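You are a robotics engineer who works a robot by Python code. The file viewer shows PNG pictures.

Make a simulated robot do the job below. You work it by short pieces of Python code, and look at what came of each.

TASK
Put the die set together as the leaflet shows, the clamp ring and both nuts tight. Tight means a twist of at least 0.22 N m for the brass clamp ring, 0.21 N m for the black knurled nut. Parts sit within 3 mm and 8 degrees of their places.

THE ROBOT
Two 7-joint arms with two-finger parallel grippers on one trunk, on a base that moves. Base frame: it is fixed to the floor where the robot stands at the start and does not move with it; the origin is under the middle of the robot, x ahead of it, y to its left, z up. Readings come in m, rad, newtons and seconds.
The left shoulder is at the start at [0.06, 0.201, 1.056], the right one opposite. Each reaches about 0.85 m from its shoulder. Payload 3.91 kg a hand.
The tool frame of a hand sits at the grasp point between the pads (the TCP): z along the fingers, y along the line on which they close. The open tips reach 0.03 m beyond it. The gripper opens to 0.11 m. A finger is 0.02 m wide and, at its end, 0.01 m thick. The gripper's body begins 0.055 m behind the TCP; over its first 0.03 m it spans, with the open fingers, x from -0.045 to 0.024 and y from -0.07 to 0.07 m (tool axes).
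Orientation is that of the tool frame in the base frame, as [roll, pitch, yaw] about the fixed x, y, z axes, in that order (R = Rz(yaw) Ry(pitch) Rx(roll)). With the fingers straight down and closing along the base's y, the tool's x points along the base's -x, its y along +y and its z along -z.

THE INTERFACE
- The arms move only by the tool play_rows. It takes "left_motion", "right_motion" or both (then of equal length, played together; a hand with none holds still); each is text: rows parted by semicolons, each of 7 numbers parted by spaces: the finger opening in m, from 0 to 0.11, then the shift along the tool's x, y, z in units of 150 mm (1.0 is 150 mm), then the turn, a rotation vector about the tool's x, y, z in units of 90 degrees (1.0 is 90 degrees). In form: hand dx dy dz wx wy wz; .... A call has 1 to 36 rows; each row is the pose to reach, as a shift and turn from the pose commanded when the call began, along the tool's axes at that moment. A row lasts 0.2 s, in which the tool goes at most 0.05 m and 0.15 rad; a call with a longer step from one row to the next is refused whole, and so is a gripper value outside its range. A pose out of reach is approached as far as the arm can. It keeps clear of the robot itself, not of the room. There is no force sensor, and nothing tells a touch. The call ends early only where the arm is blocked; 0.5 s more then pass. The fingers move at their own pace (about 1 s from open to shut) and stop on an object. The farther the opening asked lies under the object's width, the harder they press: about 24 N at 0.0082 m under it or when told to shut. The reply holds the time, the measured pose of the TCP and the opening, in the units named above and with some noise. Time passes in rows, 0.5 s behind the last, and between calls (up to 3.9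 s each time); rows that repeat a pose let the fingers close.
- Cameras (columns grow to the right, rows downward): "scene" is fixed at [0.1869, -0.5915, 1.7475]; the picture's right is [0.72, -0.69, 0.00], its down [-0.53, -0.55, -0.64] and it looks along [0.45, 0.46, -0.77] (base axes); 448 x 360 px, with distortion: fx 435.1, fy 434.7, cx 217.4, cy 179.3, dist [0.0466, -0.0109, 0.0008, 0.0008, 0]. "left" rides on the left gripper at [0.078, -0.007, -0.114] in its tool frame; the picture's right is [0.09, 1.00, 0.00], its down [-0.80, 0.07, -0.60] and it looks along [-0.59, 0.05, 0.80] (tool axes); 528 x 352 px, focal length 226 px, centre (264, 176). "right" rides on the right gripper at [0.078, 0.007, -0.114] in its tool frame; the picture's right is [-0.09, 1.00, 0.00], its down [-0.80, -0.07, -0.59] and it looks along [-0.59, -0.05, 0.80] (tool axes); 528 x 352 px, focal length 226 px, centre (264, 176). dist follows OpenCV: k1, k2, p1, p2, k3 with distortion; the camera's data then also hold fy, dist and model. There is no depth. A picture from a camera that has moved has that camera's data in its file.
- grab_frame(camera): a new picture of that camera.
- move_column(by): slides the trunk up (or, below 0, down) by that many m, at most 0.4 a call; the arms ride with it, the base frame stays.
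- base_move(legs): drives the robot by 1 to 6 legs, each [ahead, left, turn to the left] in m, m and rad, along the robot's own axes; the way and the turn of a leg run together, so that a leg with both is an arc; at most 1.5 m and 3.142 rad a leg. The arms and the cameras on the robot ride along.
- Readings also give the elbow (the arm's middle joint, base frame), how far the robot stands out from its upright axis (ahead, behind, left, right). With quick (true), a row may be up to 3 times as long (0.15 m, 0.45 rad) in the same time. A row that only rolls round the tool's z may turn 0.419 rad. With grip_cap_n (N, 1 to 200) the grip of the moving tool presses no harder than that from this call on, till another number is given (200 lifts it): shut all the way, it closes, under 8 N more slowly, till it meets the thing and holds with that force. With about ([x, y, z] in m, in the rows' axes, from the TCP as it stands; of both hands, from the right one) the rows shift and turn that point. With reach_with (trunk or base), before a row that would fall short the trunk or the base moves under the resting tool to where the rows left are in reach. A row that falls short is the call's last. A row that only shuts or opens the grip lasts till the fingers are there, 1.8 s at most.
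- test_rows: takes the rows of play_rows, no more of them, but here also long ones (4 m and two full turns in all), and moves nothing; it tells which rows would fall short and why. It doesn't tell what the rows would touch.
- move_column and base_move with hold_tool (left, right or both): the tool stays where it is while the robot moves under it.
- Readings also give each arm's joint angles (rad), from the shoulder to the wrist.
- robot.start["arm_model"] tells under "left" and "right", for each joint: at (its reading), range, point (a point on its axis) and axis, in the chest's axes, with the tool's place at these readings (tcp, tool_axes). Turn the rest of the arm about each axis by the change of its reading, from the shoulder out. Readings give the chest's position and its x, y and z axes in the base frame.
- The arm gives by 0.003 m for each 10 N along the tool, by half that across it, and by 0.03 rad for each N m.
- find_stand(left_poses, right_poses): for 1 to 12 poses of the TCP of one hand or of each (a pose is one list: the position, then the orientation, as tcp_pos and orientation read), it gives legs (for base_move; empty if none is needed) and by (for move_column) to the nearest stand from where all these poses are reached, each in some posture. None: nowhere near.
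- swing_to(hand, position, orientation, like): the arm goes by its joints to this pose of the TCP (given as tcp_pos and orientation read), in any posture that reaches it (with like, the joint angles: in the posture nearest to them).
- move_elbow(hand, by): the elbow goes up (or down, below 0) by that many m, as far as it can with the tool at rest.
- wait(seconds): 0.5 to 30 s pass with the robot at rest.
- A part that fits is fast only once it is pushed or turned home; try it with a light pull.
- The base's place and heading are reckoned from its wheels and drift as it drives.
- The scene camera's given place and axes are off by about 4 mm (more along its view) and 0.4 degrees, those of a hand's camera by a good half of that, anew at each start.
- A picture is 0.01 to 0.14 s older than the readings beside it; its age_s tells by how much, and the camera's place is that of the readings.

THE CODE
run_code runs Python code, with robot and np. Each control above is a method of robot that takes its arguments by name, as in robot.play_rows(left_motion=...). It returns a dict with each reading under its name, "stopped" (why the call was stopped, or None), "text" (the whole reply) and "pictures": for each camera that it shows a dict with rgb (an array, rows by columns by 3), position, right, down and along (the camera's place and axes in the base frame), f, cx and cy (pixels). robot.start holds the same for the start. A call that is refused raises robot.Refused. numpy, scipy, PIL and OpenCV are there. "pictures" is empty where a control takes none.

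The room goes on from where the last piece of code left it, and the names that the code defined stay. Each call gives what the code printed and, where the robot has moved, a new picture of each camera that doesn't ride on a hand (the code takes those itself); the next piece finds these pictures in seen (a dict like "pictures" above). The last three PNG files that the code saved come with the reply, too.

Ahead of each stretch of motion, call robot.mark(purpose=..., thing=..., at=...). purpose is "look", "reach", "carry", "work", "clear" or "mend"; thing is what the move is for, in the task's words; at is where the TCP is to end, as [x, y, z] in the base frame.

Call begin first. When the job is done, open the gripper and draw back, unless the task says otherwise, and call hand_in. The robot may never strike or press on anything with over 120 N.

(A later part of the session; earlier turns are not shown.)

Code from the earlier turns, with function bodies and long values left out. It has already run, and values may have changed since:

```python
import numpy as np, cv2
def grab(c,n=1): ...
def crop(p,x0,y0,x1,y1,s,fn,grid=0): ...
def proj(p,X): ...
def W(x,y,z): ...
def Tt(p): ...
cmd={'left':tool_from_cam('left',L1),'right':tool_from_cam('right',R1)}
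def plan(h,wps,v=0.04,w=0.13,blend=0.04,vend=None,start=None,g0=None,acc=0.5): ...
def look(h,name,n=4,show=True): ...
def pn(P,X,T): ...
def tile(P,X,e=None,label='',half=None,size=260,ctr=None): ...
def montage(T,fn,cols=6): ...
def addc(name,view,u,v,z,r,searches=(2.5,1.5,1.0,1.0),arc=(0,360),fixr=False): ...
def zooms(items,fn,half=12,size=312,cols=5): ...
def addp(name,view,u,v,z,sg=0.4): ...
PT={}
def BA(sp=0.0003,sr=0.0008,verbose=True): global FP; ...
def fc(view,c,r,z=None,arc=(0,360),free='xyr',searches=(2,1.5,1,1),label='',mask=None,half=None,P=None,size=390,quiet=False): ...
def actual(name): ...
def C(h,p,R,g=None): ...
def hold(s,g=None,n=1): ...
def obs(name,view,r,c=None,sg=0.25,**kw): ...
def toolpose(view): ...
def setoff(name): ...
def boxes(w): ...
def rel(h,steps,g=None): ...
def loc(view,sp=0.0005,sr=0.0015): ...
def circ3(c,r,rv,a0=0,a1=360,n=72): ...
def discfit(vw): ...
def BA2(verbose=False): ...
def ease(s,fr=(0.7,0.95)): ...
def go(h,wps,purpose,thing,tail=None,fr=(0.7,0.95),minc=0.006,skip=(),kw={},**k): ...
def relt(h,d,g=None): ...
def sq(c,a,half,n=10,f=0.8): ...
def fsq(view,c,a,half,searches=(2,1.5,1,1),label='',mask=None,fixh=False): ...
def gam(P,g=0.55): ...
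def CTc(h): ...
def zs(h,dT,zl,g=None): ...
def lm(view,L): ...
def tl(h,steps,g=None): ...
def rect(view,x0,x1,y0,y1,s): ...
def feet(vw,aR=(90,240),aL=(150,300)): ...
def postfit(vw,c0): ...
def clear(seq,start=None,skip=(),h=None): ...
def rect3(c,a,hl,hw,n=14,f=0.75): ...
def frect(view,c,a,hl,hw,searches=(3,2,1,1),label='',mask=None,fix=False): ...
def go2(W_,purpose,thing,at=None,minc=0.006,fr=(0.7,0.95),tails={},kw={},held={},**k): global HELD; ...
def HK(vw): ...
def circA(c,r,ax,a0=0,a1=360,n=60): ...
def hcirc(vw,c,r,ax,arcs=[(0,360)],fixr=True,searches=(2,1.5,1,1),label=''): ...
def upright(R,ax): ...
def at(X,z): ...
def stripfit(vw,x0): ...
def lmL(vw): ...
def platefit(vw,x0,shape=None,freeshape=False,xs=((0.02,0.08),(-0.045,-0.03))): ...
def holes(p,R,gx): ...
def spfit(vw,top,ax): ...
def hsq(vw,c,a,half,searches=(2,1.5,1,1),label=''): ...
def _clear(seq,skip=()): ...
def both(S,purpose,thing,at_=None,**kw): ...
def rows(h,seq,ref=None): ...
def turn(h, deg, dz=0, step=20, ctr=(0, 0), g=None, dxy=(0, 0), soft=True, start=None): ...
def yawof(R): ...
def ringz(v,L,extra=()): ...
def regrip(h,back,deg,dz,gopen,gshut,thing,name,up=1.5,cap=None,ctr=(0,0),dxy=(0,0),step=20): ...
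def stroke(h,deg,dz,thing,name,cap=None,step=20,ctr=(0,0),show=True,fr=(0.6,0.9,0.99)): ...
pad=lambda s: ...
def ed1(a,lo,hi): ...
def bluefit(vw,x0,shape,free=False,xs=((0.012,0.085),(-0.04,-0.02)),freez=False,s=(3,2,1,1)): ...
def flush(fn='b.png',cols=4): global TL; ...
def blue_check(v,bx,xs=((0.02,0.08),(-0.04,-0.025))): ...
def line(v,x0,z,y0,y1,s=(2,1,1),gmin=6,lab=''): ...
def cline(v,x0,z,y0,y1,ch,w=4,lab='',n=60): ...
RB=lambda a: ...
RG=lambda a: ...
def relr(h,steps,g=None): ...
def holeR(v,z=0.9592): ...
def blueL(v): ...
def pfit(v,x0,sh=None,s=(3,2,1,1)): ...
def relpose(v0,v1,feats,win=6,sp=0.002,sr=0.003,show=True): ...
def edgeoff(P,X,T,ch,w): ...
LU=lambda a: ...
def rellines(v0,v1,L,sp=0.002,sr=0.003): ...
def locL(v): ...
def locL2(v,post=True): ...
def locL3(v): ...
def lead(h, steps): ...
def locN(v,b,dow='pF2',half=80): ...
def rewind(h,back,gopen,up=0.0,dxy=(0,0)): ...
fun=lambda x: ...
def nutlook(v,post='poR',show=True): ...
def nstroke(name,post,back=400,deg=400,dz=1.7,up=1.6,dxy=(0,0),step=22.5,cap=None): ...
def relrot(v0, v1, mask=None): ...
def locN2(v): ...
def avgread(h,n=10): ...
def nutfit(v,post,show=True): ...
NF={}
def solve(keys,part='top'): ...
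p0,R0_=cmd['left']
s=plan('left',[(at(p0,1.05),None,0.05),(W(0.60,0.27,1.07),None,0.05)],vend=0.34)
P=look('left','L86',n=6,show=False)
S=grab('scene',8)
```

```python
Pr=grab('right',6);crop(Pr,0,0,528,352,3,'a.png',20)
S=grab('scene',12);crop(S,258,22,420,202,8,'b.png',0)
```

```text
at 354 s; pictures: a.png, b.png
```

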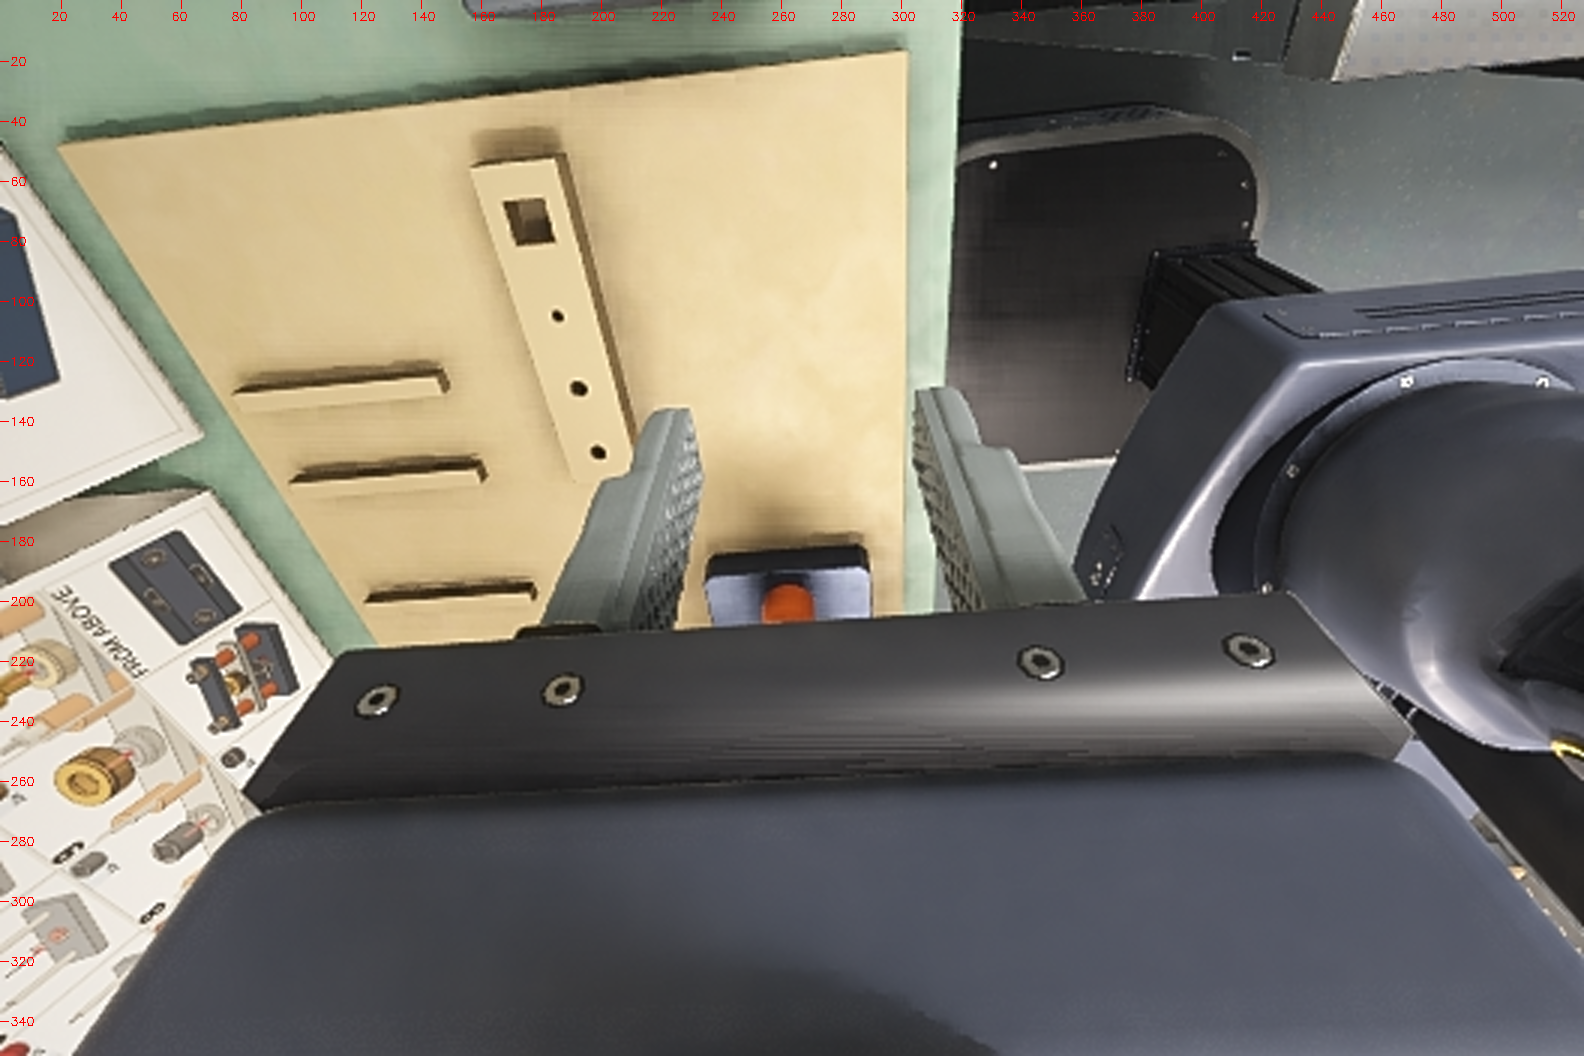

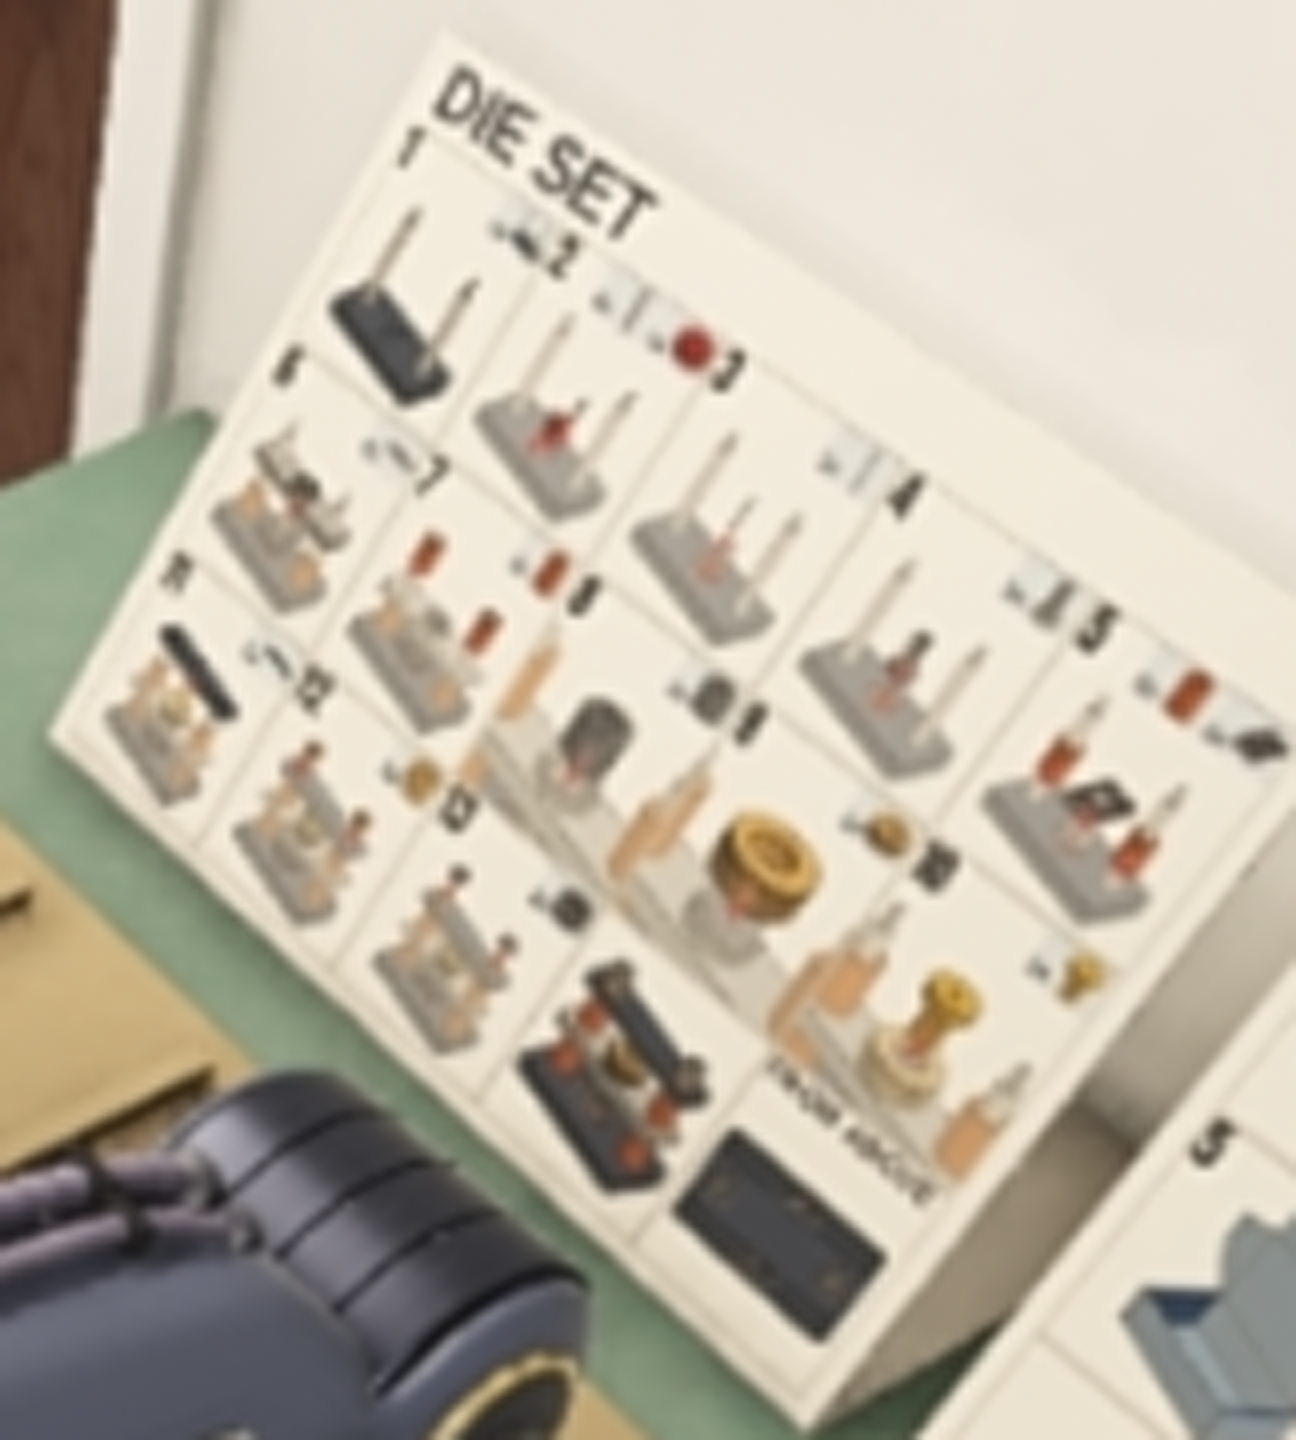

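Request:
hand_in()

```text
Handed in.
```

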